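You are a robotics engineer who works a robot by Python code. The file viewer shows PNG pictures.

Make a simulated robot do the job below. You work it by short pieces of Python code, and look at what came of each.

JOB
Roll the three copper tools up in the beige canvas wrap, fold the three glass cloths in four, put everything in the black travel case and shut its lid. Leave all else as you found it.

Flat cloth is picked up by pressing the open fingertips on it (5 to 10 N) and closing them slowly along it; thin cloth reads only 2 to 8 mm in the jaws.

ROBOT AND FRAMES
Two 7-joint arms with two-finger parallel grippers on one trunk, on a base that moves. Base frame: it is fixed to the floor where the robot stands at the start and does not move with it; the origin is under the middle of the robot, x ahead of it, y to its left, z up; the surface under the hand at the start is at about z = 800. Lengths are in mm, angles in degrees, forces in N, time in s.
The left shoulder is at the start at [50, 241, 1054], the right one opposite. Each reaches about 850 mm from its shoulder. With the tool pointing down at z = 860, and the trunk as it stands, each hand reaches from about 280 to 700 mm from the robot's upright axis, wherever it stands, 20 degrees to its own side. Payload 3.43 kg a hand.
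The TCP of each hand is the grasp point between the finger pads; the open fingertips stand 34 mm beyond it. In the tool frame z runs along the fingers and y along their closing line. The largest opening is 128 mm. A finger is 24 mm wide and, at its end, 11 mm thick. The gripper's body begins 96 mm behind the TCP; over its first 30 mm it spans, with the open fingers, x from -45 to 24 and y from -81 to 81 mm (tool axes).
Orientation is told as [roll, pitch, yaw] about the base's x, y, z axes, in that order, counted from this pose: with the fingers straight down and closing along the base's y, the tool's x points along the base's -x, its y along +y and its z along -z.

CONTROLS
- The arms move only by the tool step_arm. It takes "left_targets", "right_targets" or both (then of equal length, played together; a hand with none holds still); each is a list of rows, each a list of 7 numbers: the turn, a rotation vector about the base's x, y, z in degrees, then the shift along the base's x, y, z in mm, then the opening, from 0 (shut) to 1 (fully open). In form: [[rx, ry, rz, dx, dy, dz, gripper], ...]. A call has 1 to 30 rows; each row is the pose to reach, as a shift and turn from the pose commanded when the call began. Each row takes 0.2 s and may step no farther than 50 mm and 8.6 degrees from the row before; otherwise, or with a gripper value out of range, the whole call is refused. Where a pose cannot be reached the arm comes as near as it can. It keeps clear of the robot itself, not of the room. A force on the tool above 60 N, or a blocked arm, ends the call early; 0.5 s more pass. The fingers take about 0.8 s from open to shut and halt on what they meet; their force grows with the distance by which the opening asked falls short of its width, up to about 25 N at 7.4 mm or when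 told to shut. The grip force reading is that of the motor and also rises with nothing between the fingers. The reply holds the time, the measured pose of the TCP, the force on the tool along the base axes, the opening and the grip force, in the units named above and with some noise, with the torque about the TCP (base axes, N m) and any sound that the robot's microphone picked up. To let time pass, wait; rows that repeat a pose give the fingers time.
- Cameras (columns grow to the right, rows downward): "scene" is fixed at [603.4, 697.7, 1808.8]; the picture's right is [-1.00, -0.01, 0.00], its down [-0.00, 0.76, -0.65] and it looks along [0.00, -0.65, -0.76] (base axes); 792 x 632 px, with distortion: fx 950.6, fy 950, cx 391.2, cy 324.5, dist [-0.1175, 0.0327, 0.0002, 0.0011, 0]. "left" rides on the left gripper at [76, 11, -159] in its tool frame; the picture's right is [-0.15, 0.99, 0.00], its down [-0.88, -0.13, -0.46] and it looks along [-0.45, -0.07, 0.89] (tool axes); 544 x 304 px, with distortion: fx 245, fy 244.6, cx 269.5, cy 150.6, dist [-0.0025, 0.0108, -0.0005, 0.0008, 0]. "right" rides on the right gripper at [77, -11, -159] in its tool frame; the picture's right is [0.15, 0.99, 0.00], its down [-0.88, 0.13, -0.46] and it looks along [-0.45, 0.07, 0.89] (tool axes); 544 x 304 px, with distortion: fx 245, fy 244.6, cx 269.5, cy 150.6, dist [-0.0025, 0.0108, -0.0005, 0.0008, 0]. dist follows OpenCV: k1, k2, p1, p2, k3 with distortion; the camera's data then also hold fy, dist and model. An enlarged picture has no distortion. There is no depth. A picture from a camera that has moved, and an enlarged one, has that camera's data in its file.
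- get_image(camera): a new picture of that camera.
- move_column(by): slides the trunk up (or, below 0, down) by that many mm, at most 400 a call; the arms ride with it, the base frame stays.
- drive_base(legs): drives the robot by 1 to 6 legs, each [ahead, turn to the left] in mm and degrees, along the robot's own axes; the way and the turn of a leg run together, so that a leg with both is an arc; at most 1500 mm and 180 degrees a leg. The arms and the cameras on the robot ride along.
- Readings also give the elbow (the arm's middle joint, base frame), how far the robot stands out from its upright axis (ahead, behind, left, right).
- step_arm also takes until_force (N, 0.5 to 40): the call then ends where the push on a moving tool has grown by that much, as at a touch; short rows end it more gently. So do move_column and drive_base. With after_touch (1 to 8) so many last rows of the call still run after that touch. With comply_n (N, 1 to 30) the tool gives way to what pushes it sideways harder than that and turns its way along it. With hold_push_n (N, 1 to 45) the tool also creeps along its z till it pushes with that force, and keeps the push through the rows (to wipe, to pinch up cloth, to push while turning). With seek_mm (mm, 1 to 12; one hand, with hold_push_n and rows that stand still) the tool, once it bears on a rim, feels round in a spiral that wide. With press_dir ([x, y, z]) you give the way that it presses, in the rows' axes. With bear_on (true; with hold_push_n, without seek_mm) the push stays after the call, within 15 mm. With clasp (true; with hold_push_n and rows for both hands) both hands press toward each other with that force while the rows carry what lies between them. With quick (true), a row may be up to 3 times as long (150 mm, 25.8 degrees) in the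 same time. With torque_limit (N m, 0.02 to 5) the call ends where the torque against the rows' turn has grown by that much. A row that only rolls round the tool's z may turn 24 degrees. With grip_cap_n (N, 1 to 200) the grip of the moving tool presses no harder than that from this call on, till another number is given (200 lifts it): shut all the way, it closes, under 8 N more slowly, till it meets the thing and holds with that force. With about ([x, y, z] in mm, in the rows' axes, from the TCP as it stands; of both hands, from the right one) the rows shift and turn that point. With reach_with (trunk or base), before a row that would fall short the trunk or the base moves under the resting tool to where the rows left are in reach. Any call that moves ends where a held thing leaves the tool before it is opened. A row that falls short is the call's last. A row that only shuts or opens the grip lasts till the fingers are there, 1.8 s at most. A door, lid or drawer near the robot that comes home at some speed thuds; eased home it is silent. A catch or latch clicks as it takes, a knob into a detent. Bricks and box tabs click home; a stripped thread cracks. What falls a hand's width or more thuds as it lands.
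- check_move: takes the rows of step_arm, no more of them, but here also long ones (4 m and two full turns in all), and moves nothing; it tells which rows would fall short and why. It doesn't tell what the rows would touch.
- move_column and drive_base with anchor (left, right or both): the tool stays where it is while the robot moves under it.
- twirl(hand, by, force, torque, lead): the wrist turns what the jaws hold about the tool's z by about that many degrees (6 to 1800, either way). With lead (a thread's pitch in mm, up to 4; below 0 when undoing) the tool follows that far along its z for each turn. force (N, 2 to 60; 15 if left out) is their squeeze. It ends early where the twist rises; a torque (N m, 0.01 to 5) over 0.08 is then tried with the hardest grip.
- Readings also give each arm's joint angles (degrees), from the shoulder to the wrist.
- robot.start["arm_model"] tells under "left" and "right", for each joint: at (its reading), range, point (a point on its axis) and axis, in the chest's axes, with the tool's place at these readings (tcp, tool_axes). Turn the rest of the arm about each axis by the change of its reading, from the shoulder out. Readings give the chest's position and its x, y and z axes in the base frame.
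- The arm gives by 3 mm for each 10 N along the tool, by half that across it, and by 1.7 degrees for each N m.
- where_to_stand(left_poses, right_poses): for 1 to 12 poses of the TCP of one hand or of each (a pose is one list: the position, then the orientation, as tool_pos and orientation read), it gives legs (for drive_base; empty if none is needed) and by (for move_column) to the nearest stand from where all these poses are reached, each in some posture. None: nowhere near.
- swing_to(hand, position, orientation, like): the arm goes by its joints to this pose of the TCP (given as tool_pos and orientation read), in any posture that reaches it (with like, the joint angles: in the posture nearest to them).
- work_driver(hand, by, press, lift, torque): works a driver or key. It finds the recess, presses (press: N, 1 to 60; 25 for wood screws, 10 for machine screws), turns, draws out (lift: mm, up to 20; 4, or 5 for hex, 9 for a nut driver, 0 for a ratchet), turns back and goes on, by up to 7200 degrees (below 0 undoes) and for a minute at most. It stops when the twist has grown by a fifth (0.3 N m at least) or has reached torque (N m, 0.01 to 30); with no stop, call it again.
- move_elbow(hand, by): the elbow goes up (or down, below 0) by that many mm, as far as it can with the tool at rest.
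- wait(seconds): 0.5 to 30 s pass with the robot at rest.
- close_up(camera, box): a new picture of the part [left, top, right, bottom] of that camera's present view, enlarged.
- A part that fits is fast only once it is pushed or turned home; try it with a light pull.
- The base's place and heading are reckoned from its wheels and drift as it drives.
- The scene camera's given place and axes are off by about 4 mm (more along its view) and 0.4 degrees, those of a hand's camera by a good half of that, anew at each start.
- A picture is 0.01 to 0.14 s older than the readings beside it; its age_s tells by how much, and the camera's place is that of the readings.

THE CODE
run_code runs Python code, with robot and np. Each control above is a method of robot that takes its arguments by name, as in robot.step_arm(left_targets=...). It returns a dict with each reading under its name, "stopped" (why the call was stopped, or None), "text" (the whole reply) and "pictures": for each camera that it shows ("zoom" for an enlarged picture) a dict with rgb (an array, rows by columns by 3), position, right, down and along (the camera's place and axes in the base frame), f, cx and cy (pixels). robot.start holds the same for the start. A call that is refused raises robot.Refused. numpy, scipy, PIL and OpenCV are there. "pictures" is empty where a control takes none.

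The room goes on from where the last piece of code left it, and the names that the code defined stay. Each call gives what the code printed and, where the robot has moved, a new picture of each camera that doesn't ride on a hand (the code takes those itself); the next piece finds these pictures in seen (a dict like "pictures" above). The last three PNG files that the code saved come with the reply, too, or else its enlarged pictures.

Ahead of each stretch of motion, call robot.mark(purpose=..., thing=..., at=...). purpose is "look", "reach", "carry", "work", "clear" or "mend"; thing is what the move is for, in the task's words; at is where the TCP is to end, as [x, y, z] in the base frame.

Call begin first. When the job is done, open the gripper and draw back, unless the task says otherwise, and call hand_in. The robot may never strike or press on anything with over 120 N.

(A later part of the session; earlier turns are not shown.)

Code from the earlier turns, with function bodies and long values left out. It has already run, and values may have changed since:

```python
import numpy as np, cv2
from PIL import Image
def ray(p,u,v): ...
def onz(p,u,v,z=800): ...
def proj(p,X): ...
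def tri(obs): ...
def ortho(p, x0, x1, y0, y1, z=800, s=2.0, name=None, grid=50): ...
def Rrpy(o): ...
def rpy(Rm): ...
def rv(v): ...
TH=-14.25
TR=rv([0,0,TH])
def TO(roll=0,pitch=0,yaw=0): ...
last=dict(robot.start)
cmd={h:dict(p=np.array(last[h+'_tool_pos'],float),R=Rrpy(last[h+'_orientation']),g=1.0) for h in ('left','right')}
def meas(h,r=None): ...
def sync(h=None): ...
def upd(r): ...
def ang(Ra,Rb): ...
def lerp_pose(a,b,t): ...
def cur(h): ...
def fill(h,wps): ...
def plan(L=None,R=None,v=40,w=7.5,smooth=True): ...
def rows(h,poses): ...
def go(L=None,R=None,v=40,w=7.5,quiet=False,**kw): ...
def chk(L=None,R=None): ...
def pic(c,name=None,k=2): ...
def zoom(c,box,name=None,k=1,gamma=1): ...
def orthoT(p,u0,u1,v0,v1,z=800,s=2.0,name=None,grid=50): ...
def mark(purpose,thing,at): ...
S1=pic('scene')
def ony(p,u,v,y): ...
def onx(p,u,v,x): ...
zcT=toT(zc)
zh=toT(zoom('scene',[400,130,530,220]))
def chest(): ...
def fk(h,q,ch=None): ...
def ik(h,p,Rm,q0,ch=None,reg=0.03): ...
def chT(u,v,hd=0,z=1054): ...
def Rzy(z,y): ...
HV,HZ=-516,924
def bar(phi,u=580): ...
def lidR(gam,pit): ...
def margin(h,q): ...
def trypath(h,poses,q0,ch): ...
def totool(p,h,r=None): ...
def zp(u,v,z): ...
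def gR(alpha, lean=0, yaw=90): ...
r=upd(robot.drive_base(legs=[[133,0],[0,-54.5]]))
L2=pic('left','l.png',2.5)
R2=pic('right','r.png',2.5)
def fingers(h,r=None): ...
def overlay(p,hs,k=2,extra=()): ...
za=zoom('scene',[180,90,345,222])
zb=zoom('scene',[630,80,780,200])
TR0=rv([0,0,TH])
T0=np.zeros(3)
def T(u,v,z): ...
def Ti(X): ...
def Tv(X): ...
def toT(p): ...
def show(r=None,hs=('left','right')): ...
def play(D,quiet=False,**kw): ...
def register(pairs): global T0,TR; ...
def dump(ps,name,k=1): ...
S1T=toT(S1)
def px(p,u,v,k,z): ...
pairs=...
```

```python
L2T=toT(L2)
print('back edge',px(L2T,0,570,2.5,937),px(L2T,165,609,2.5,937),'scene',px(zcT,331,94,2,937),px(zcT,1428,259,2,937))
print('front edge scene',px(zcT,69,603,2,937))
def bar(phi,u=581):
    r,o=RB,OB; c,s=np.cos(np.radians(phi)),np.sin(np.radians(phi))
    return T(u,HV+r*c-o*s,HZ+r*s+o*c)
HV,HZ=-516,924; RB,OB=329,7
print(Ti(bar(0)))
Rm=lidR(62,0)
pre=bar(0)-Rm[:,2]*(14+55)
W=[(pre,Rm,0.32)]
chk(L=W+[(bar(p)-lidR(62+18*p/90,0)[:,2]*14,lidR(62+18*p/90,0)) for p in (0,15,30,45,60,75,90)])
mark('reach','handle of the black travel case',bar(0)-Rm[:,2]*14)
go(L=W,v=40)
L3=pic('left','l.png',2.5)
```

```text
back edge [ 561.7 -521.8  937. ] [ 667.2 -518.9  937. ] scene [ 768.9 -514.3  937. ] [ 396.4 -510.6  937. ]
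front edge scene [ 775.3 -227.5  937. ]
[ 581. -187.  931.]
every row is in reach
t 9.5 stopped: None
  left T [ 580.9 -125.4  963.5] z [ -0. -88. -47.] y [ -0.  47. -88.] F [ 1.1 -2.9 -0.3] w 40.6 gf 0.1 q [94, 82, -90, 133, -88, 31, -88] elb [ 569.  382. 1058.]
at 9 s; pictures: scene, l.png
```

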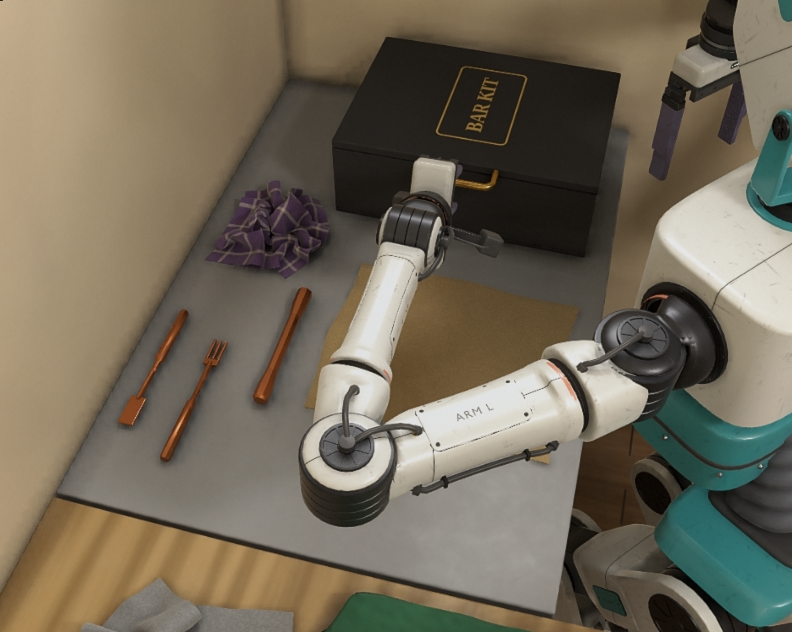

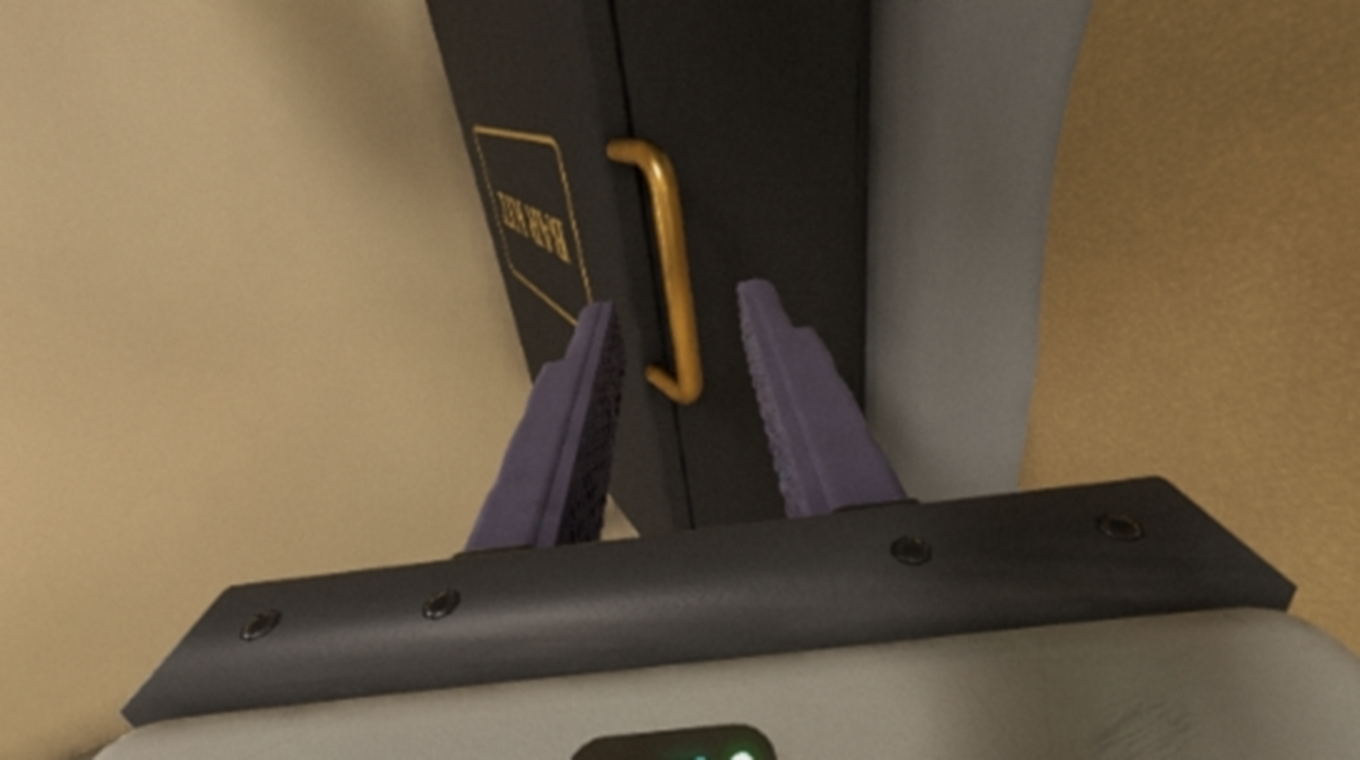

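```python
CAL={'left':np.array([1.3,-2.2,0]),'right':np.zeros(3)}
def fix(p,h,r=None):
    q=dict(p); q['position']=np.array(p['position'])+meas(h,r)[1]@CAL[h]; return q
z=fix(zoom('left',[205,40,345,170]),'left')
Image.fromarray(overlay(z,['left'],2.5,[bar(0,u) for u in (541,561,581,601,621)])).save('z1.png')
L3T=toT(fix(L3,'left'))
def line2(o1,o2):
    # bar along U: intersect the two rays in the V-Z plane
    A=[];b=[]
    for p,u,v in (o1,o2):
        o,r=ray(p,u,v); n=np.array([r[2],-r[1]]); n/=np.linalg.norm(n); A.append(n); b.append(n@o[1:])
    return np.linalg.solve(A,b)
print('bar',line2((L3T,676/2.5-.3,270/2.5-.3),(L2T,100/2.5-.3,252/2.5-.3)),line2((L3T,676/2.5-.3,270/2.5-.3),(zh,520/1.5,545/1.5)))
print('back edge',line2((L3T,480/2.5-.3,200/2.5-.3),(L2T,80/2.5-.3,589/2.5-.3)),line2((L3T,480/2.5-.3,200/2.5-.3),(zcT,880/2,176/2)))
print('seam',line2((L3T,628/2.5-.3,100/2.5-.3),(zcT,700/2,748/2)))
print('label',tri([(L3T,476/2.5-.3,128/2.5-.3),(zcT,1012/2,290/2)]))
Rt=totool(R2,'right')
for n,(u,v) in dict(railL=(196,478),railR=(1146,583)).items(): print(n,onz(Rt,u/2.5-.3,v/2.5-.3,-96))
for n,(u,v) in dict(tipL1=(481,265),tipL2=(480,328),tipR1=(868,320),tipR2=(852,376)).items(): print(n,onz(Rt,u/2.5-.3,v/2.5-.3,34))
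print('table right end',px(toT(R2),420,490,2.5,800), onz(toT(pic('scene')),628,129,800))
```

```text
bar [-188.5  930.5] [-185.9  931.8]
back edge [-508.4  942.8] [-502.   943.9]
seam [-226.1  922.7]
label (array([ 523. , -452.1,  941.5]), [1.7, 1.7])
railL [ 20.2 -65.8 -96. ]
railR [ 21.   63.1 -96. ]
tipL1 [  9.1 -66.1  34. ]
tipL2 [-13.3 -66.4  34. ]
tipR1 [ 8.9 63.9 34. ]
tipR2 [-12.6  64.4  34. ]
table right end [ 342.1 -539.3  800. ] [ 347.6 -552.7  800. ]
at 9 s; pictures: z1.png
```

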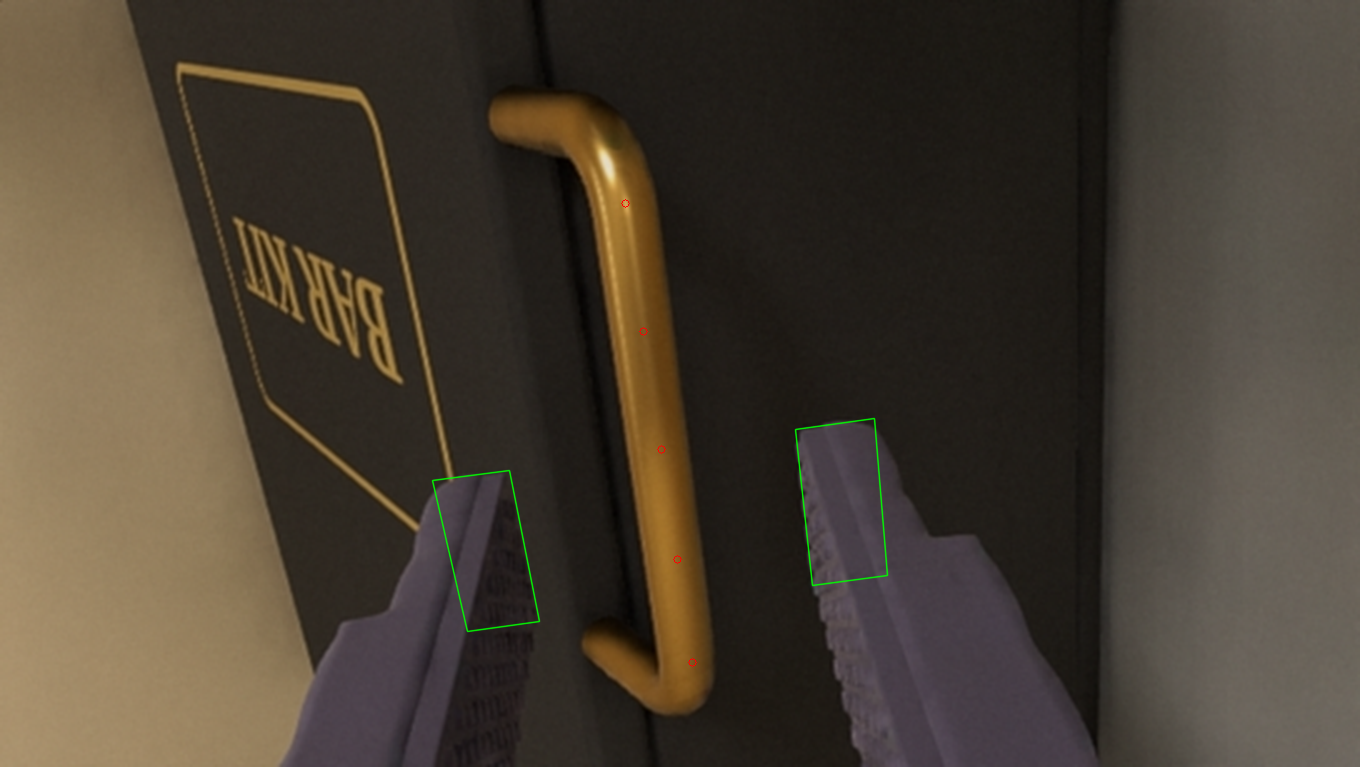

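```python
CAL['right']=np.array([2.0,1.2,0])
HV,HZ=-509,922; RB,OB=321.5,9
def lidpose(phi,g=0.0,d=14):
    Rm=lidR(62+18*max(phi,0)/90,0); return (bar(phi)-Rm[:,2]*d,Rm,g)
go(L=[lidpose(0,0.25)],v=20)
go(L=[lidpose(0,0.0)],grip_cap_n=9)
mark('work','lid of the black travel case',lidpose(90)[0])
r=go(L=[lidpose(p) for p in (0.7,2,4,7,10,14,18,22)],v=30)
pic('left','l.png',2);
```

```text
t 10.7 stopped: None
  left T [ 581.  -175.1  937.4] z [ -0. -88. -47.] y [  0.  47. -88.] F [-0.8 -1.7  0.2] w 32.3 gf 0.1 q [96, 71, -97, 128, -105, 26, -73] elb [ 600.  333. 1062.]
t 12.8 stopped: None
  left T [ 581.1 -175.4  937.7] z [ -0. -88. -47.] y [  1.  47. -88.] F [-0.2 -1.4  1.1] w 9.9 gf 7.5 q [96, 71, -97, 128, -105, 26, -74] elb [ 600.  333. 1062.]
   ! left off by 4.2 [-0.4 -0.8 -4.1]
t 14.9 stopped: None
  left T [ 580.6 -202.2 1052.3] z [ -0. -91. -42.] y [  0.  42. -91.] F [ -0.3  -3.9 -11.4] w 9.9 gf 8.0 q [106, 66, -89, 123, -90, 35, -74] elb [ 609.  307. 1096.]
at 15 s; pictures: scene, l.png
```

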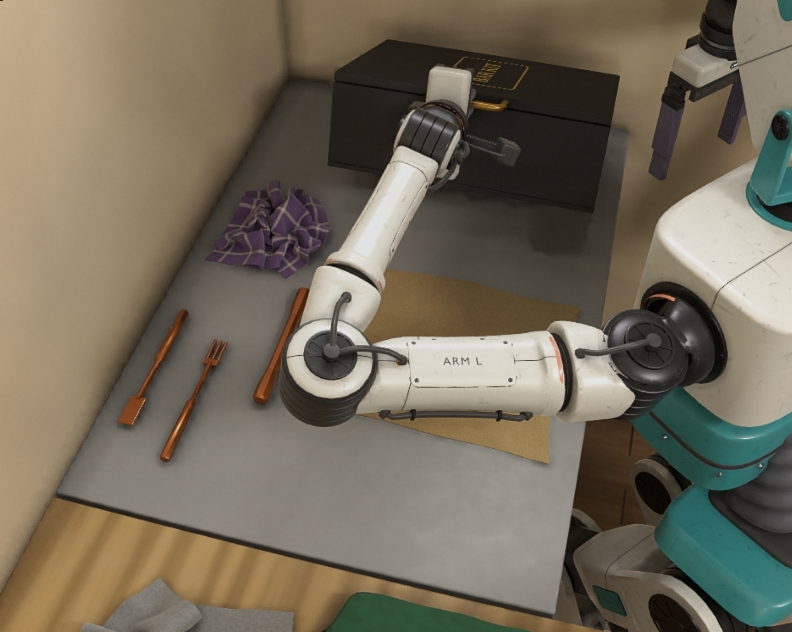

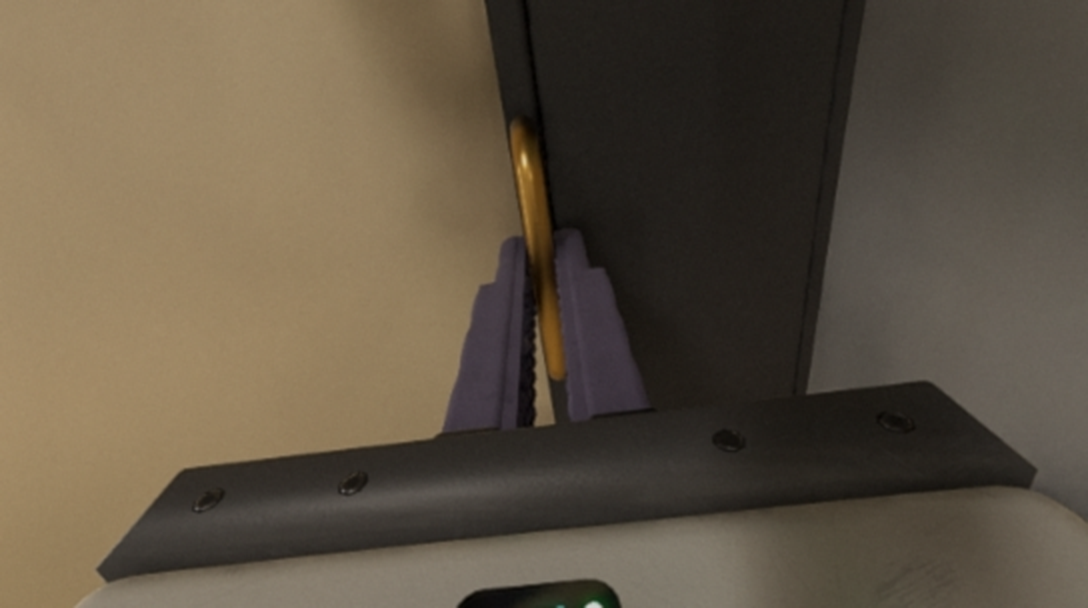

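```python
def lp2(phi,gam,g=0.0,d=14):
    Rm=lidR(gam,0); return (bar(phi)-Rm[:,2]*d,Rm,g)
zoom('scene',[320,20,640,276],'z1.png',1.5,0.55)
mark('mend','black travel case',lp2(0,88)[0])
W=[lp2(p,88.4-p) for p in (20,17,14,11,8,5.5,3.5,2,1,0.4,0)]
go(L=W,v=30)
zoom('scene',[320,20,640,276],'z2.png',1.5,0.55)
pic('left','l.png',2);
```

```text
! left off by 4.0 [0.8 3.3 2.1]
t 17.4 stopped: None
  left T [ 581.8 -170.2  933.5] z [   0. -100.   -3.] y [   0.    3. -100.] F [ 2.4  3.9 -1.2] w 9.9 gf 8.0 q [28, 70, -46, 127, -160, 0, -43] elb [563. 364. 957.]
at 17 s; pictures: scene, z1.png, z2.png, l.png
```

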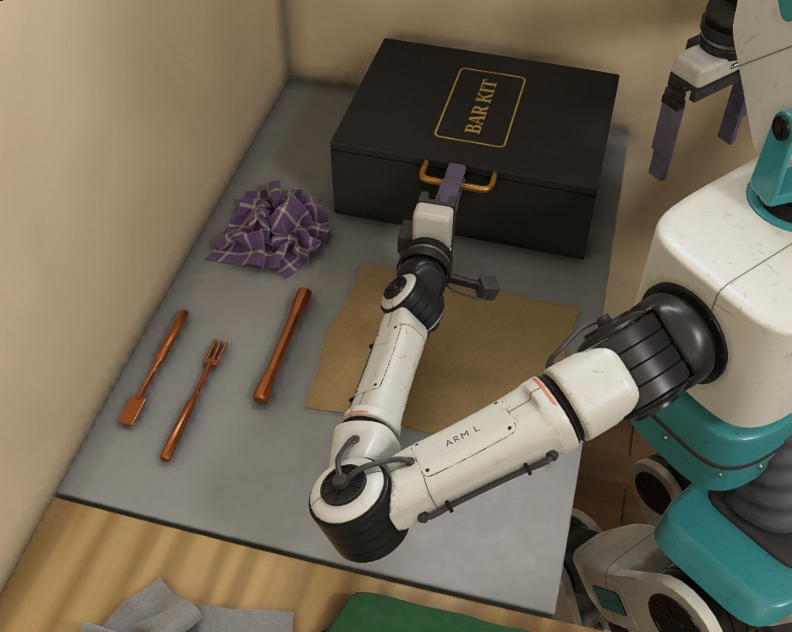

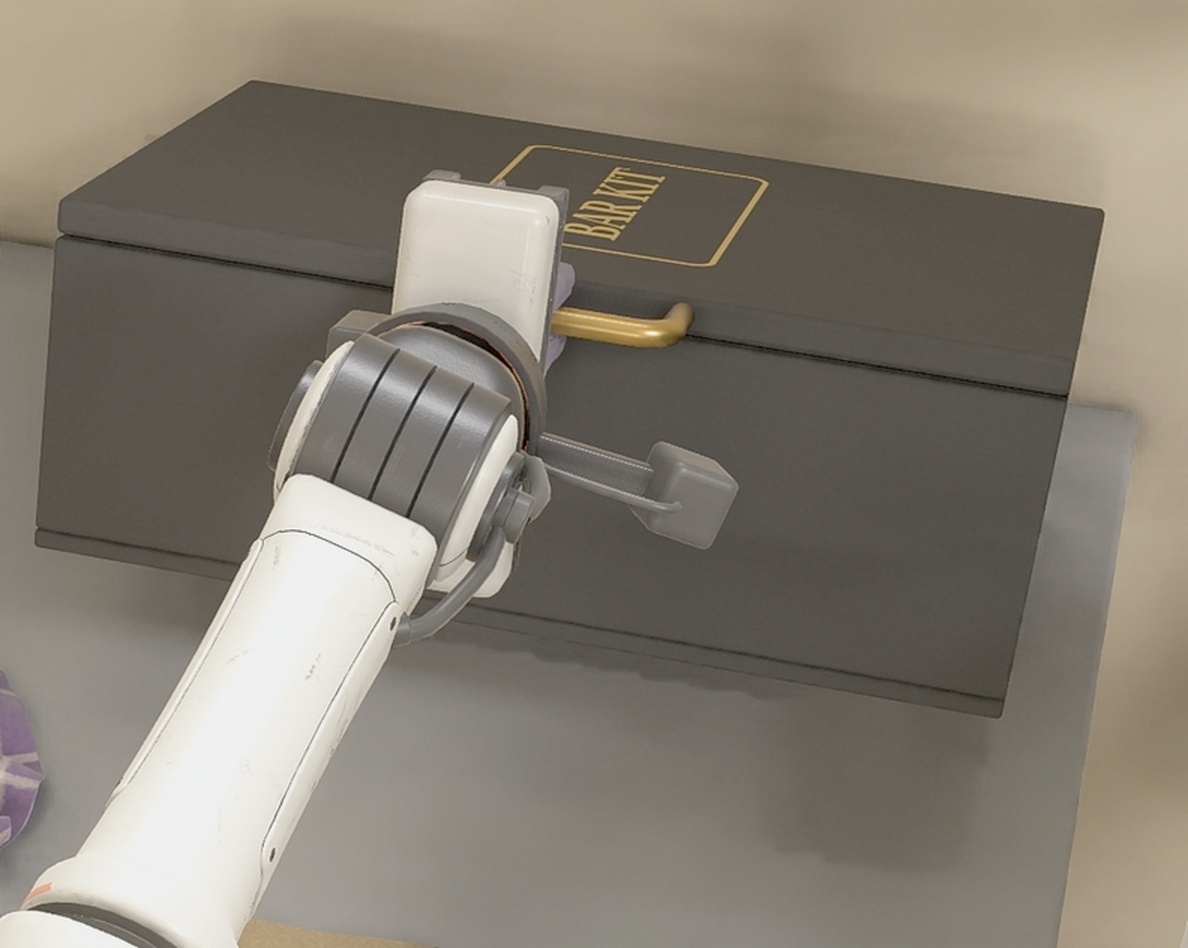

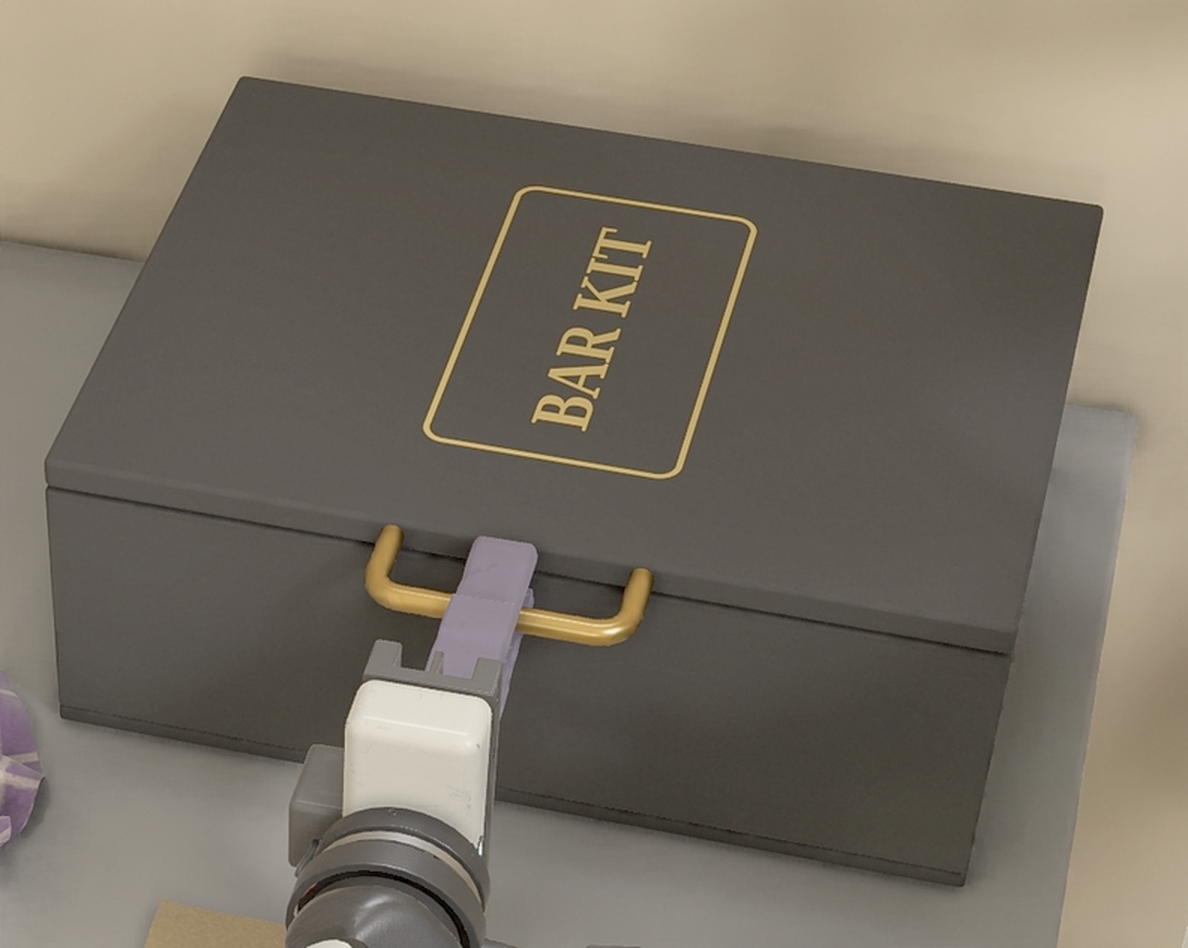

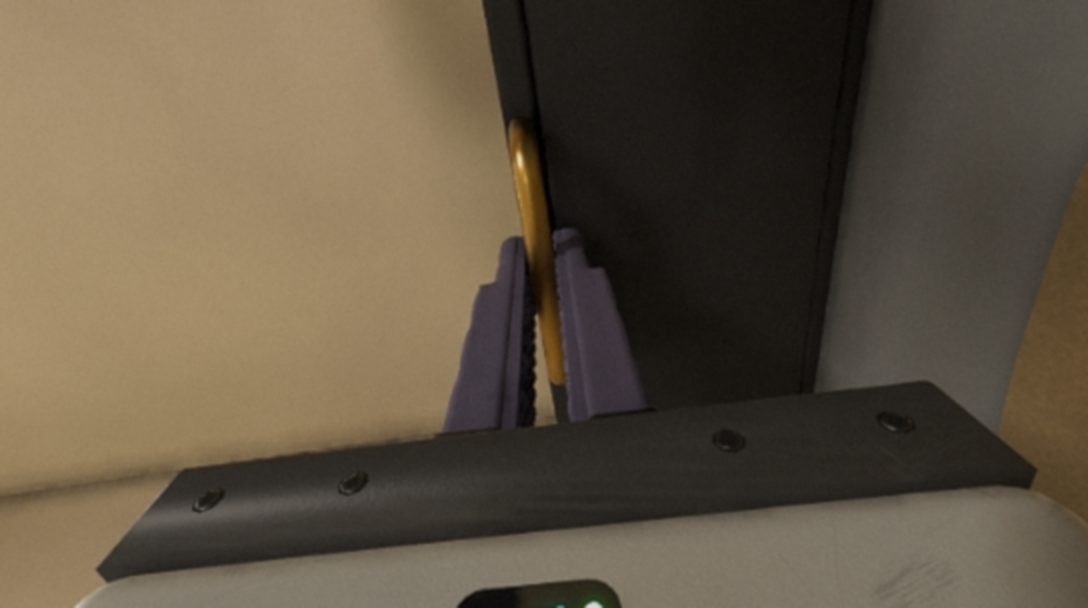

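```python
def boxpts(x0,x1,y0,y1,z0,z1,s=8):
    g=[np.linspace(a,b,max(2,int((b-a)/s)+1)) for a,b in((x0,x1),(y0,y1),(z0,z1))]
    Pn=np.stack(np.meshgrid(*g,indexing='ij'),-1).reshape(-1,3)
    m=(Pn[:,0]==x0)|(Pn[:,0]==x1)|(Pn[:,1]==y0)|(Pn[:,1]==y1)|(Pn[:,2]==z0)|(Pn[:,2]==z1)
    return Pn[m]
def handpts(h,pose,part=None):
    p,Rm,g=pose; w=64*g; cy=11 if h=='left' else -11
    F=np.vstack([boxpts(-12,12,w,w+11,5,34,6),boxpts(-12,12,-w-11,-w,5,34,6),boxpts(-13,13,w,w+18,-110,5),boxpts(-13,13,-w-18,-w,-110,5)])
    cyl=np.array([[45*np.cos(a),45*np.sin(a),z] for a in np.linspace(0,6.28,16) for z in range(-280,-165,15)])
    B=np.vstack([boxpts(-24,24,-64,64,-165,-96),boxpts(-48,-24,-25,25,-170,-120),boxpts(60,105,cy-18,cy+18,-190,-150),boxpts(40,70,-8,8,-195,-175),cyl])
    X={'f':F,'b':B,None:np.vstack([F,B])}[part]
    return Ti(p+X@Rm.T)
def dbox(X,lo,hi):
    d=np.maximum(np.array(lo)-X,X-np.array(hi)); return (np.linalg.norm(np.maximum(d,0),axis=1)+np.minimum(d.max(1),0)).min()
from scipy.spatial import cKDTree
OBS={'case':([388,-508,700],[780,-220,941]),'table':([345,-560,770],[970,1500,800]),'wall':([960,-900,0],[1100,1500,2500]),'rwall':([-900,-700,0],[1100,-550,2500])}
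def clear(D,obs=None):
    obs=obs or OBS; n=len(next(iter(D.values()))); out={}
    for i in range(n):
        ps={h:(D[h][i] if h in D else cur(h)) for h in('left','right')}
        X={h:handpts(h,ps[h]) for h in ps}
        d=cKDTree(X['left']).query(X['right'])[0].min()
        if d<out.get('hands',(1e9,))[0]: out['hands']=(round(d,1),i)
        for h in D:
            for part in 'fb':
                Y=handpts(h,ps[h],part)
                for k,(lo,hi) in obs.items():
                    d=dbox(Y,lo,hi);kk=h[0]+part+'-'+k
                    if d<out.get(kk,(60,))[0]: out[kk]=(round(d,1),i)
    print(n,'rows',{k:(float(a),b) for k,(a,b) in out.items()})
def chkD(D):
    n=len(next(iter(D.values()))); idx=np.unique(np.linspace(0,n-1,min(n,30)).round().astype(int))
    print(robot.check_move(**{h+'_targets':rows(h,[D[h][i] for i in idx]) for h in D})['text'])
zc2=toT(zoom('scene',[320,20,640,276]))
print(px(zc2,62,716,1.5,800),px(zc2,965,885,1.5,800),'bar',px(zc2,410,600,1.5,931),px(zc2,590,632,1.5,931))
sync('left'); cmd['left']['g']=0
Rp=Rzy([0.68,-0.52,-0.52],[0.607,0.794,0])
c0=cur('right'); Rv=lerp_pose(c0,(c0[0],Rp,0),0.6)[1]
W=[(T(385,-150,985),Rv,0.2),(T(500,-160,880),Rp,0.0),(T(560,-178,843),Rp,0.0)]
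D=plan(R=W,v=[40,35,25]); clear(D); chkD(D)
```

```text
[ 775.3 -220.7  800. ] [ 385.5 -215.9  800. ] bar [ 616.6 -182.4  931. ] [ 545.4 -181.5  931. ]
13 rows {'hands': (14.5, 12), 'rf-case': (11.8, 12), 'rf-table': (15.1, 12), 'rb-case': (33.4, 12), 'rb-table': (31.1, 12)}
right hand would fall short: row 4, 5, 6 (row 4: the arm would meet the robot's body; short by 18.0 mm and 4.0 degrees; another posture of the arm reaches the last pose; with reach_with the robot looks for a place from which the rows are in reach)
at 17 s; pictures: scene, 067_zoom.png
```

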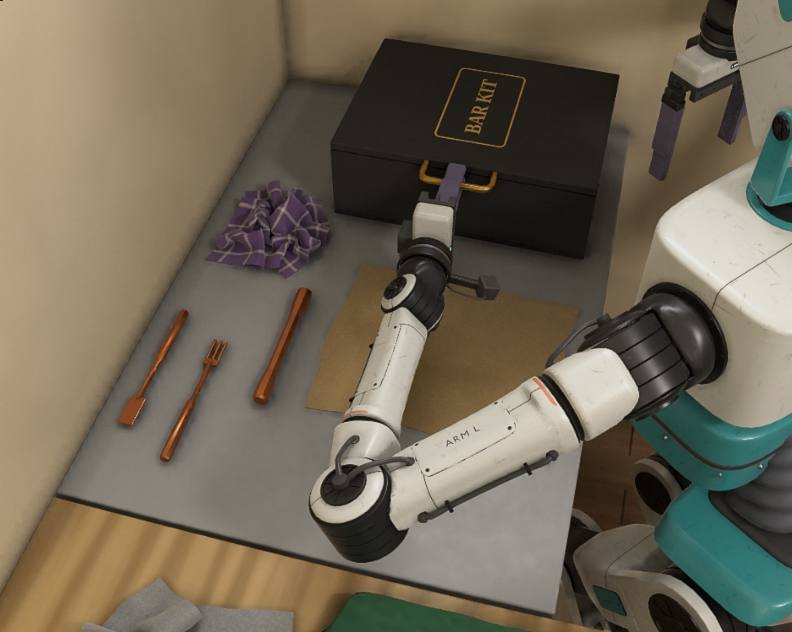

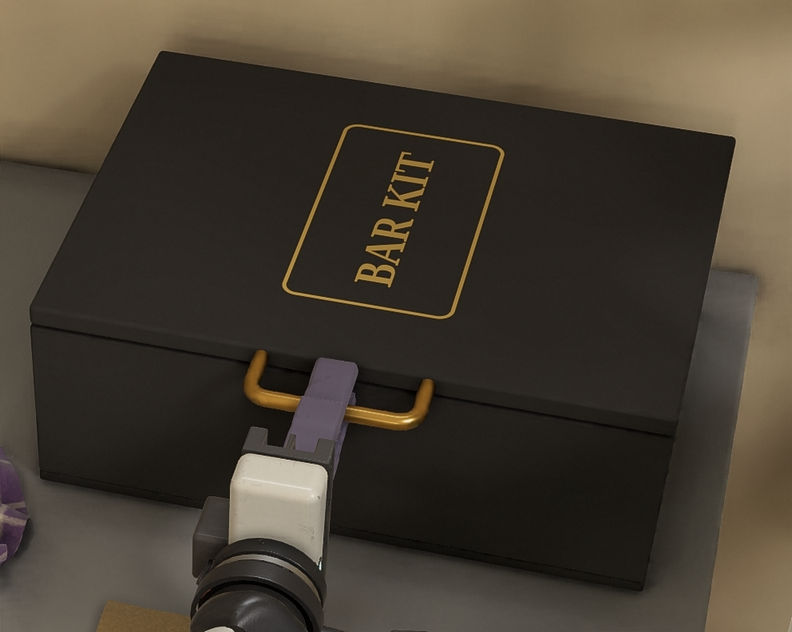

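```python
zz=np.array([0.73,-0.45,-0.51]); Rp=Rzy(zz,[0.45,0.73,0])
Rv=lerp_pose(c0,(c0[0],Rp,0),0.45)[1]
OBS['case']=([386,-503,700],[776,-218,941])
W=[(T(420,-185,1005),Rv,0.2),(T(500,-165,900),lerp_pose(c0,(c0[0],Rp,0),0.9)[1],0.0),(T(556,-177,843),Rp,0.0)]
D=plan(R=W,v=[40,35,25]); clear(D); chkD(D)
q=np.array(last['right_joint angles'])
for p_,R_,g_ in D['right']:
    q,e=ik('right',p_,R_,q); pts=fk('right',q)[2]; print(q.round(),Ti(pts[3]).round(),Ti(pts[5]).round())
```

```text
13 rows {'hands': (28.6, 12), 'rf-case': (11.4, 6), 'rb-case': (23.4, 12), 'rf-table': (15.3, 12), 'rb-table': (29.4, 12)}
every row is in reach
[123.  36. -84. 121. -59.  96. -93.] [  68. -443. 1200.] [ 278. -233. 1248.]
[124.  30. -85. 120. -64.  93. -90.] [  94. -430. 1211.] [ 291. -206. 1243.]
[125.  25. -86. 119. -69.  90. -87.] [ 119. -414. 1221.] [ 305. -178. 1236.]
[125.  19. -87. 117. -75.  88. -84.] [ 143. -396. 1229.] [ 318. -152. 1227.]
[126.  13. -89. 115. -81.  86. -82.] [ 165. -375. 1235.] [ 332. -125. 1216.]
[125.   9. -93. 118. -91.  83. -75.] [ 183. -363. 1231.] [ 332. -108. 1176.]
[ 124.    5.  -98.  119. -102.   81.  -68.] [ 205. -348. 1224.] [ 333.  -92. 1133.]
[ 122.   -1. -103.  120. -112.   81.  -61.] [ 229. -329. 1213.] [ 335.  -77. 1088.]
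[ 119.   -7. -109.  118. -123.   83.  -54.] [ 254. -307. 1197.] [ 340.  -64. 1041.]
[ 117.   -9. -112.  116. -126.   82.  -53.] [ 262. -301. 1186.] [ 350.  -66. 1022.]
[ 115.  -11. -115.  113. -130.   81.  -52.] [ 270. -296. 1175.] [ 361.  -67. 1002.]
[ 113.  -13. -118.  110. -133.   80.  -51.] [ 278. -291. 1163.] [372. -69. 983.]
[ 111.  -15. -121.  106. -136.   79.  -50.] [ 285. -285. 1150.] [383. -71. 964.]
at 17 s; pictures: scene
```

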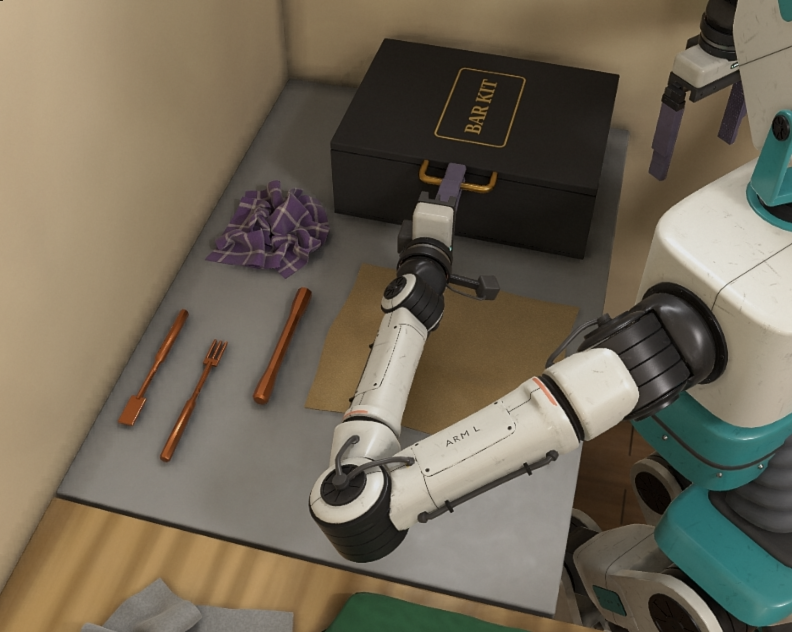

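```python
OBS['handle']=([524,-218,924],[638,-175,938])
W=[(T(422,-172,1005),Rv,0.2),(T(500,-155,895),lerp_pose(c0,(c0[0],Rp,0),0.9)[1],0.0),(T(556,-177,843),Rp,0.0)]
D=plan(R=W,v=[40,35,25]); clear(D)
res=robot.check_move(right_targets=rows('right',D['right']))['text']; print(res)
if 'every row' in res:
    mark('reach','body of the black travel case, to steady it',T(556,-190,843))
    play(D)
    show()
    pic('right','r.png',2); zoom('scene',[400,130,640,330],'z1.png',1.5,0.6)
```

```text
13 rows {'hands': (28.6, 12), 'rf-case': (13.1, 12), 'rf-handle': (20.2, 7), 'rb-case': (23.4, 12), 'rf-table': (15.3, 12), 'rb-table': (29.4, 12), 'rb-handle': (43.5, 12)}
every row is in reach
t 20.4 stopped: None
  right T [ 556.1 -176.6  842.6] z [ 73. -45. -51.] y [53. 85. -0.] F [ 1.2  3.7 -0.9] w 0.0 gf 18.0 q [111, -15, -121, 106, -136, 79, -51] elb [ 285. -285. 1150.]
t 20.4 stopped: None
  left T [ 581.5 -171.1  933.5] z [   0. -100.   -3.] y [   0.    3. -100.] F [ 2.5  2.2 -1.2] w 9.9 gf 7.8 q [28, 70, -45, 127, -160, 0, -43] elb [562. 364. 957.]
  right T [ 556.1 -176.6  842.6] z [ 73. -45. -51.] y [53. 85. -0.] F [ 1.2  3.7 -0.9] w 0.0 gf 18.0 q [111, -15, -121, 106, -136, 79, -51] elb [ 285. -285. 1150.]
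at 20 s; pictures: scene, r.png, z1.png
```

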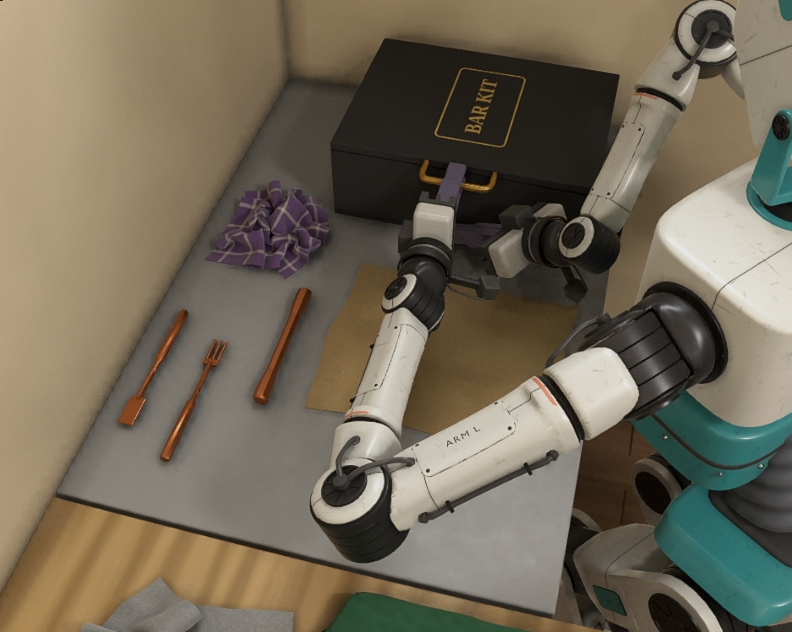

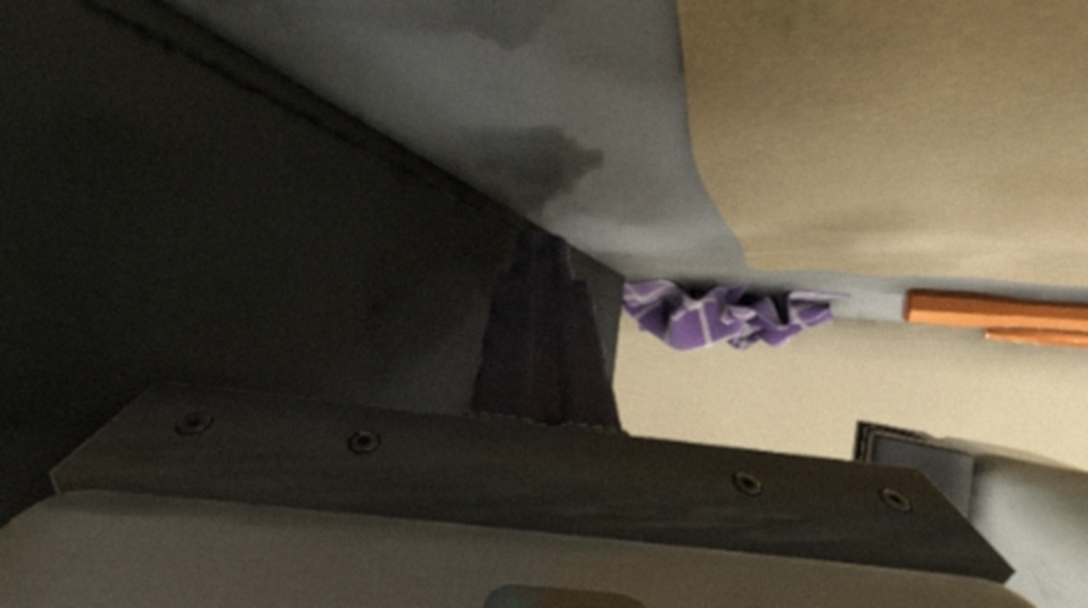

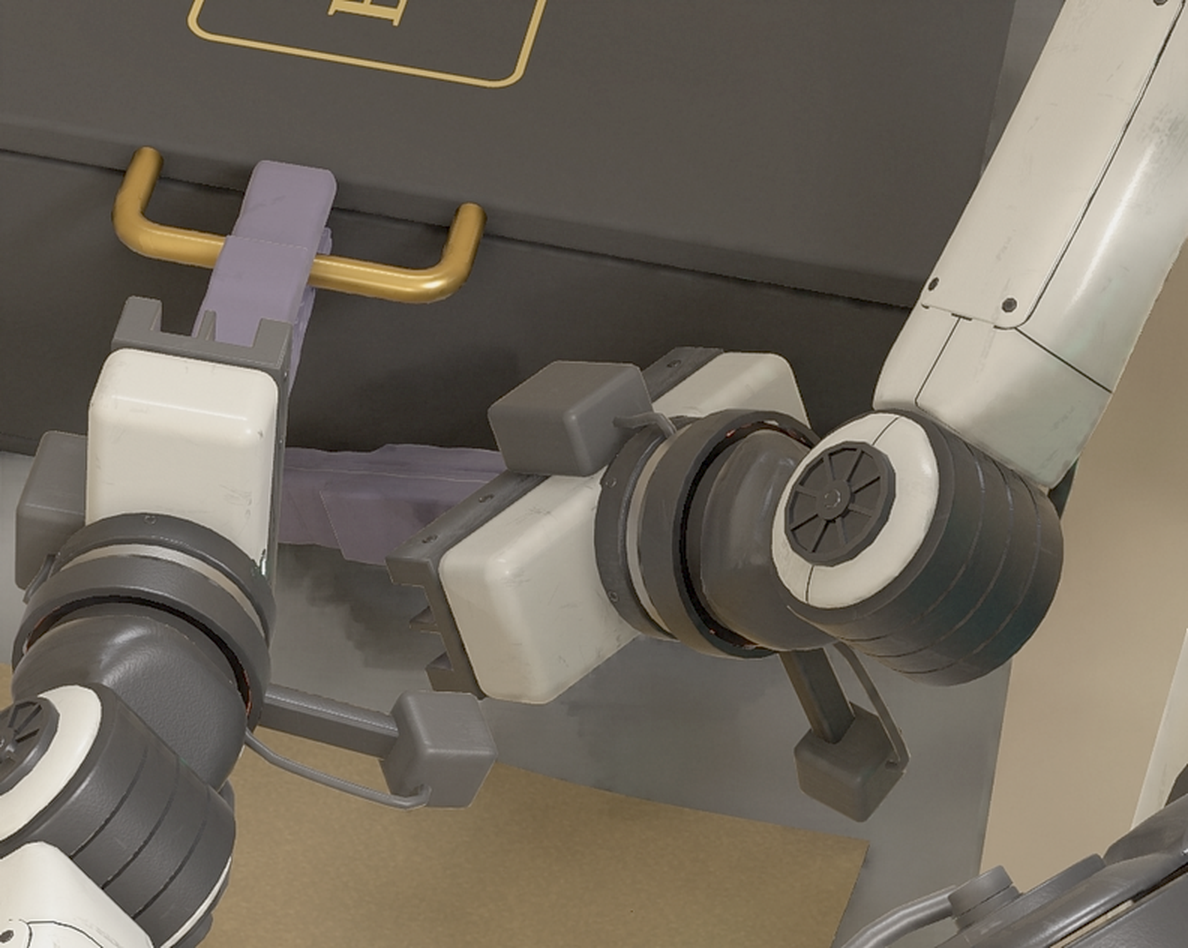

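```python
mark('work','body of the black travel case, to steady it',T(556,-200,843))
go(L=[(None,None,0.0)],grip_cap_n=200)
go(R=[(T(556,-186,843),),(T(556,-201,843),)],v=[10,3])
show()
```

```text
t 21.1 stopped: None
  left T [ 581.5 -171.1  933.5] z [   0. -100.   -3.] y [   0.    3. -100.] F [ 1.6  1.5 -0.2] w 9.7 gf 25.0 q [28, 70, -45, 127, -160, 0, -43] elb [562. 364. 956.]
   ! right off by 11.0 [-1.  10.9  0.5]
t 22.6 stopped: None
  right T [ 555.  -190.1  843.5] z [ 74. -43. -52.] y [50. 87.  0.] F [-0.8 20.5  0. ] w 0.0 gf 18.3 q [112, -12, -122, 108, -138, 76, -51] elb [ 277. -299. 1155.]
t 22.6 stopped: None
  left T [ 581.  -174.3  933.4] z [   0. -100.   -3.] y [  -0.    3. -100.] F [ 1.4 -7.   1.5] w 9.7 gf 24.7 q [29, 69, -46, 127, -160, 0, -43] elb [564. 361. 954.]
  right T [ 555.  -190.1  843.5] z [ 74. -43. -52.] y [50. 87.  0.] F [-0.8 20.5  0. ] w 0.0 gf 18.3 q [112, -12, -122, 108, -138, 76, -51] elb [ 277. -299. 1155.]
at 23 s; pictures: scene
```

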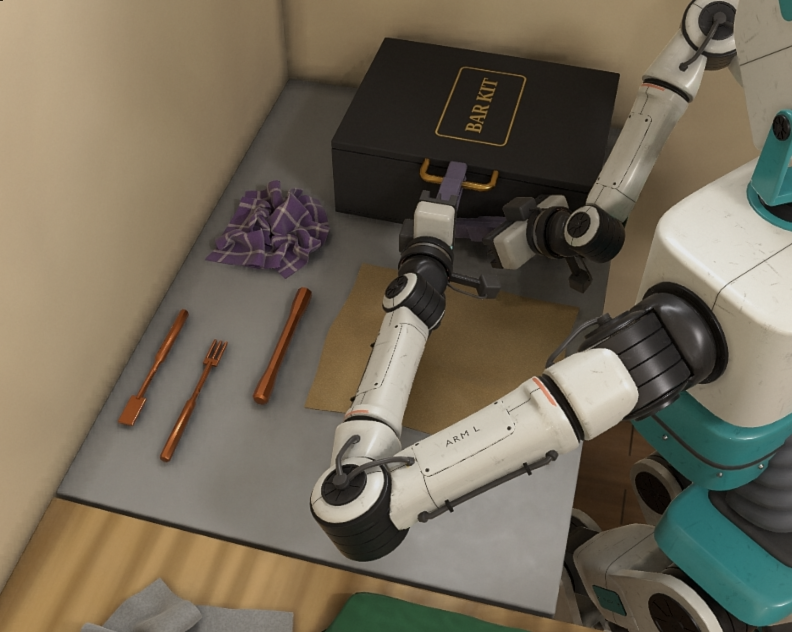

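```python
mark('work','lid of the black travel case',cmd['left']['p']+TR@np.array([0,0,20]))
def rel(h,du=0,dv=0,dz=0): return cmd[h]['p']+TR@np.array([du,dv,dz],float)
r=go(L=[(rel('left',0,3,18),)],R=[(rel('right',0,-2,-6),)],v=3)
zoom('scene',[320,100,640,356],'z1.png',1.5,0.6)
pic('left','l.png',2);
```

```text
! left off by 8.9 [-0.6 -8.7 -1.8]
   ! right off by 13.2 [-0.9 11.7  5.9]
t 24.3 stopped: None
  left T [ 581.2 -175.9  949.7] z [   0. -100.   -3.] y [  -0.    3. -100.] F [  4.2 -21.9  -3. ] w 9.7 gf 24.6 q [34, 71, -48, 128, -158, 2, -42] elb [568. 361. 965.]
  right T [ 555.1 -191.3  842.9] z [ 75. -43. -50.] y [50. 87.  0.] F [-2.2 22.8 11.4] w 0.0 gf 18.1 q [111, -12, -123, 108, -139, 77, -50] elb [ 278. -299. 1154.]
at 24 s; pictures: scene, z1.png, l.png
```

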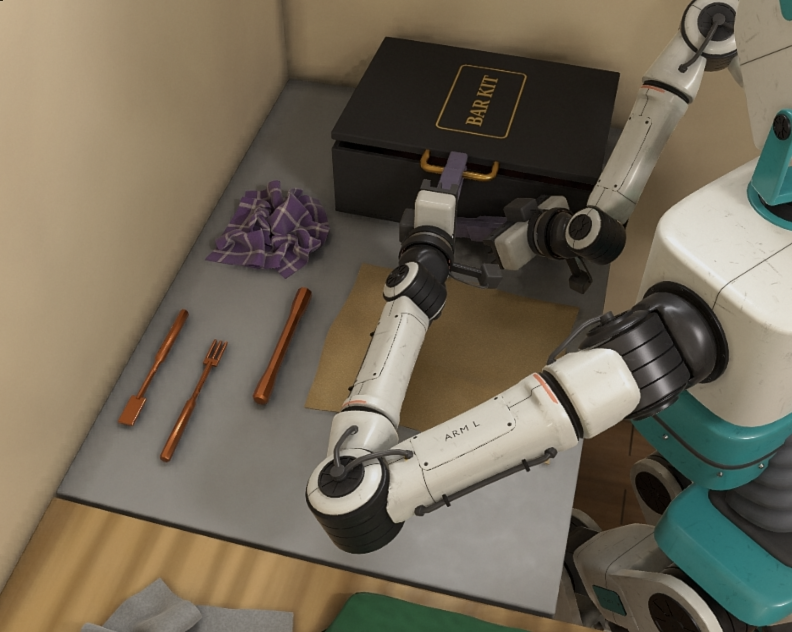

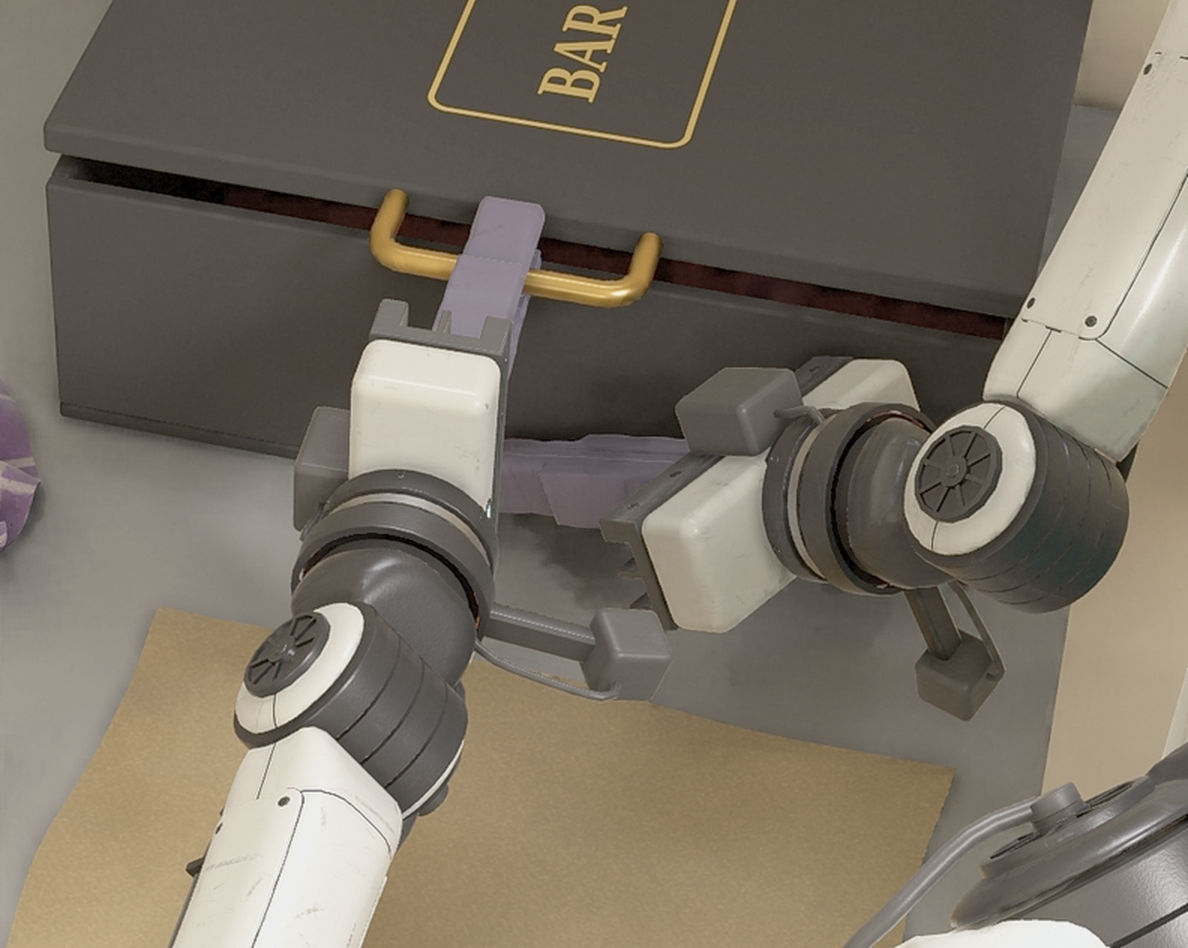

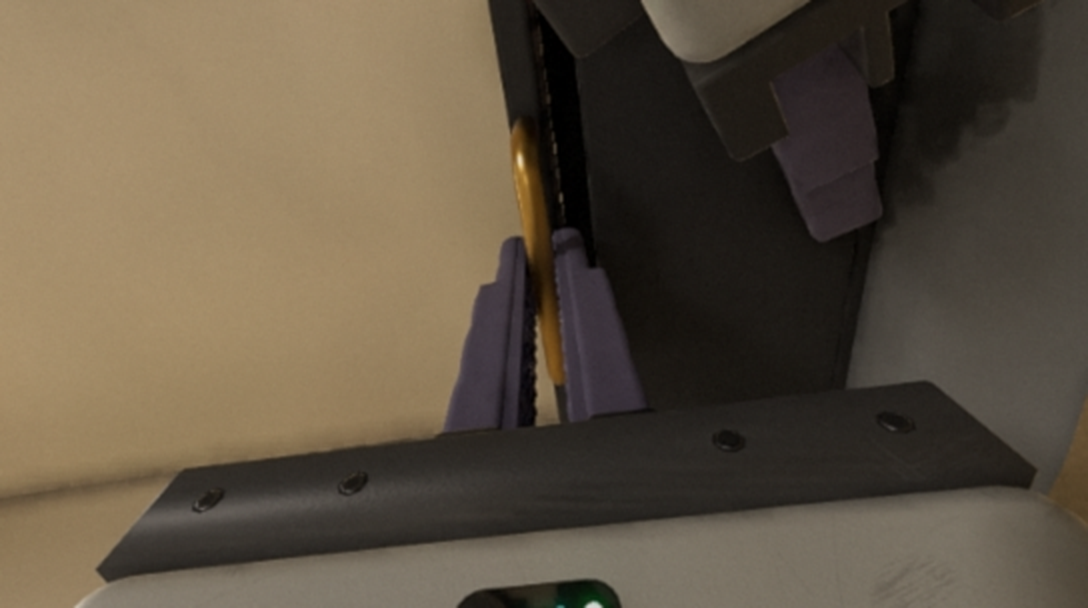

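```python
HV=-508.5
def lp3(phi,g=0.0,d=11.5): return lp2(phi,88.4-10*phi/90,g,d)
go(L=[lp3(3.5)],R=[(T(556,-184,843),)],v=8,quiet=True)
go(L=[lp3(4.5)],grip_cap_n=8,quiet=True)
DL=[lp3(p) for p in np.linspace(7,48,13)]
DR=plan(R=[(T(550,-172,848),),(T(500,-155,895),lerp_pose(c0,(c0[0],Rp,0),0.9)[1],0.0),(T(422,-172,1005),Rv,0.2)],v=[8,20,22])['right']
print(len(DR)); DR=(DR+[DR[-1]]*13)[:max(13,len(DR))]; DL=[lp3(p) for p in np.linspace(7,48,len(DR))]
D={'left':DL,'right':DR}; clear(D,{'t':OBS['table']})
mark('work','lid of the black travel case',lp3(90)[0])
play(D)
pic('left','l.png',2);
```

```text
13
13 rows {'hands': (23.7, 1), 'rf-t': (17.8, 0), 'rb-t': (31.9, 0)}
   ! left off by 3.5 [-2.6 -0.7  2.2]
t 29.3 stopped: None
  left T [ 578.4 -289.4 1170.5] z [ -0. -99. -11.] y [ -0.  11. -99.] F [-3.3  1.2  2.7] w 9.9 gf 8.0 q [96, 49, -70, 110, -107, 31, -62] elb [ 633.  218. 1085.]
  right T [ 421.9 -171.  1005.9] z [ 37. -25. -90.] y [59. 80.  2.] F [ 1.5  1.5 -0.7] w 26.0 gf 0.0 q [124, 11, -86, 114, -82, 89, -80] elb [ 179. -370. 1228.]
at 29 s; pictures: scene, l.png
```

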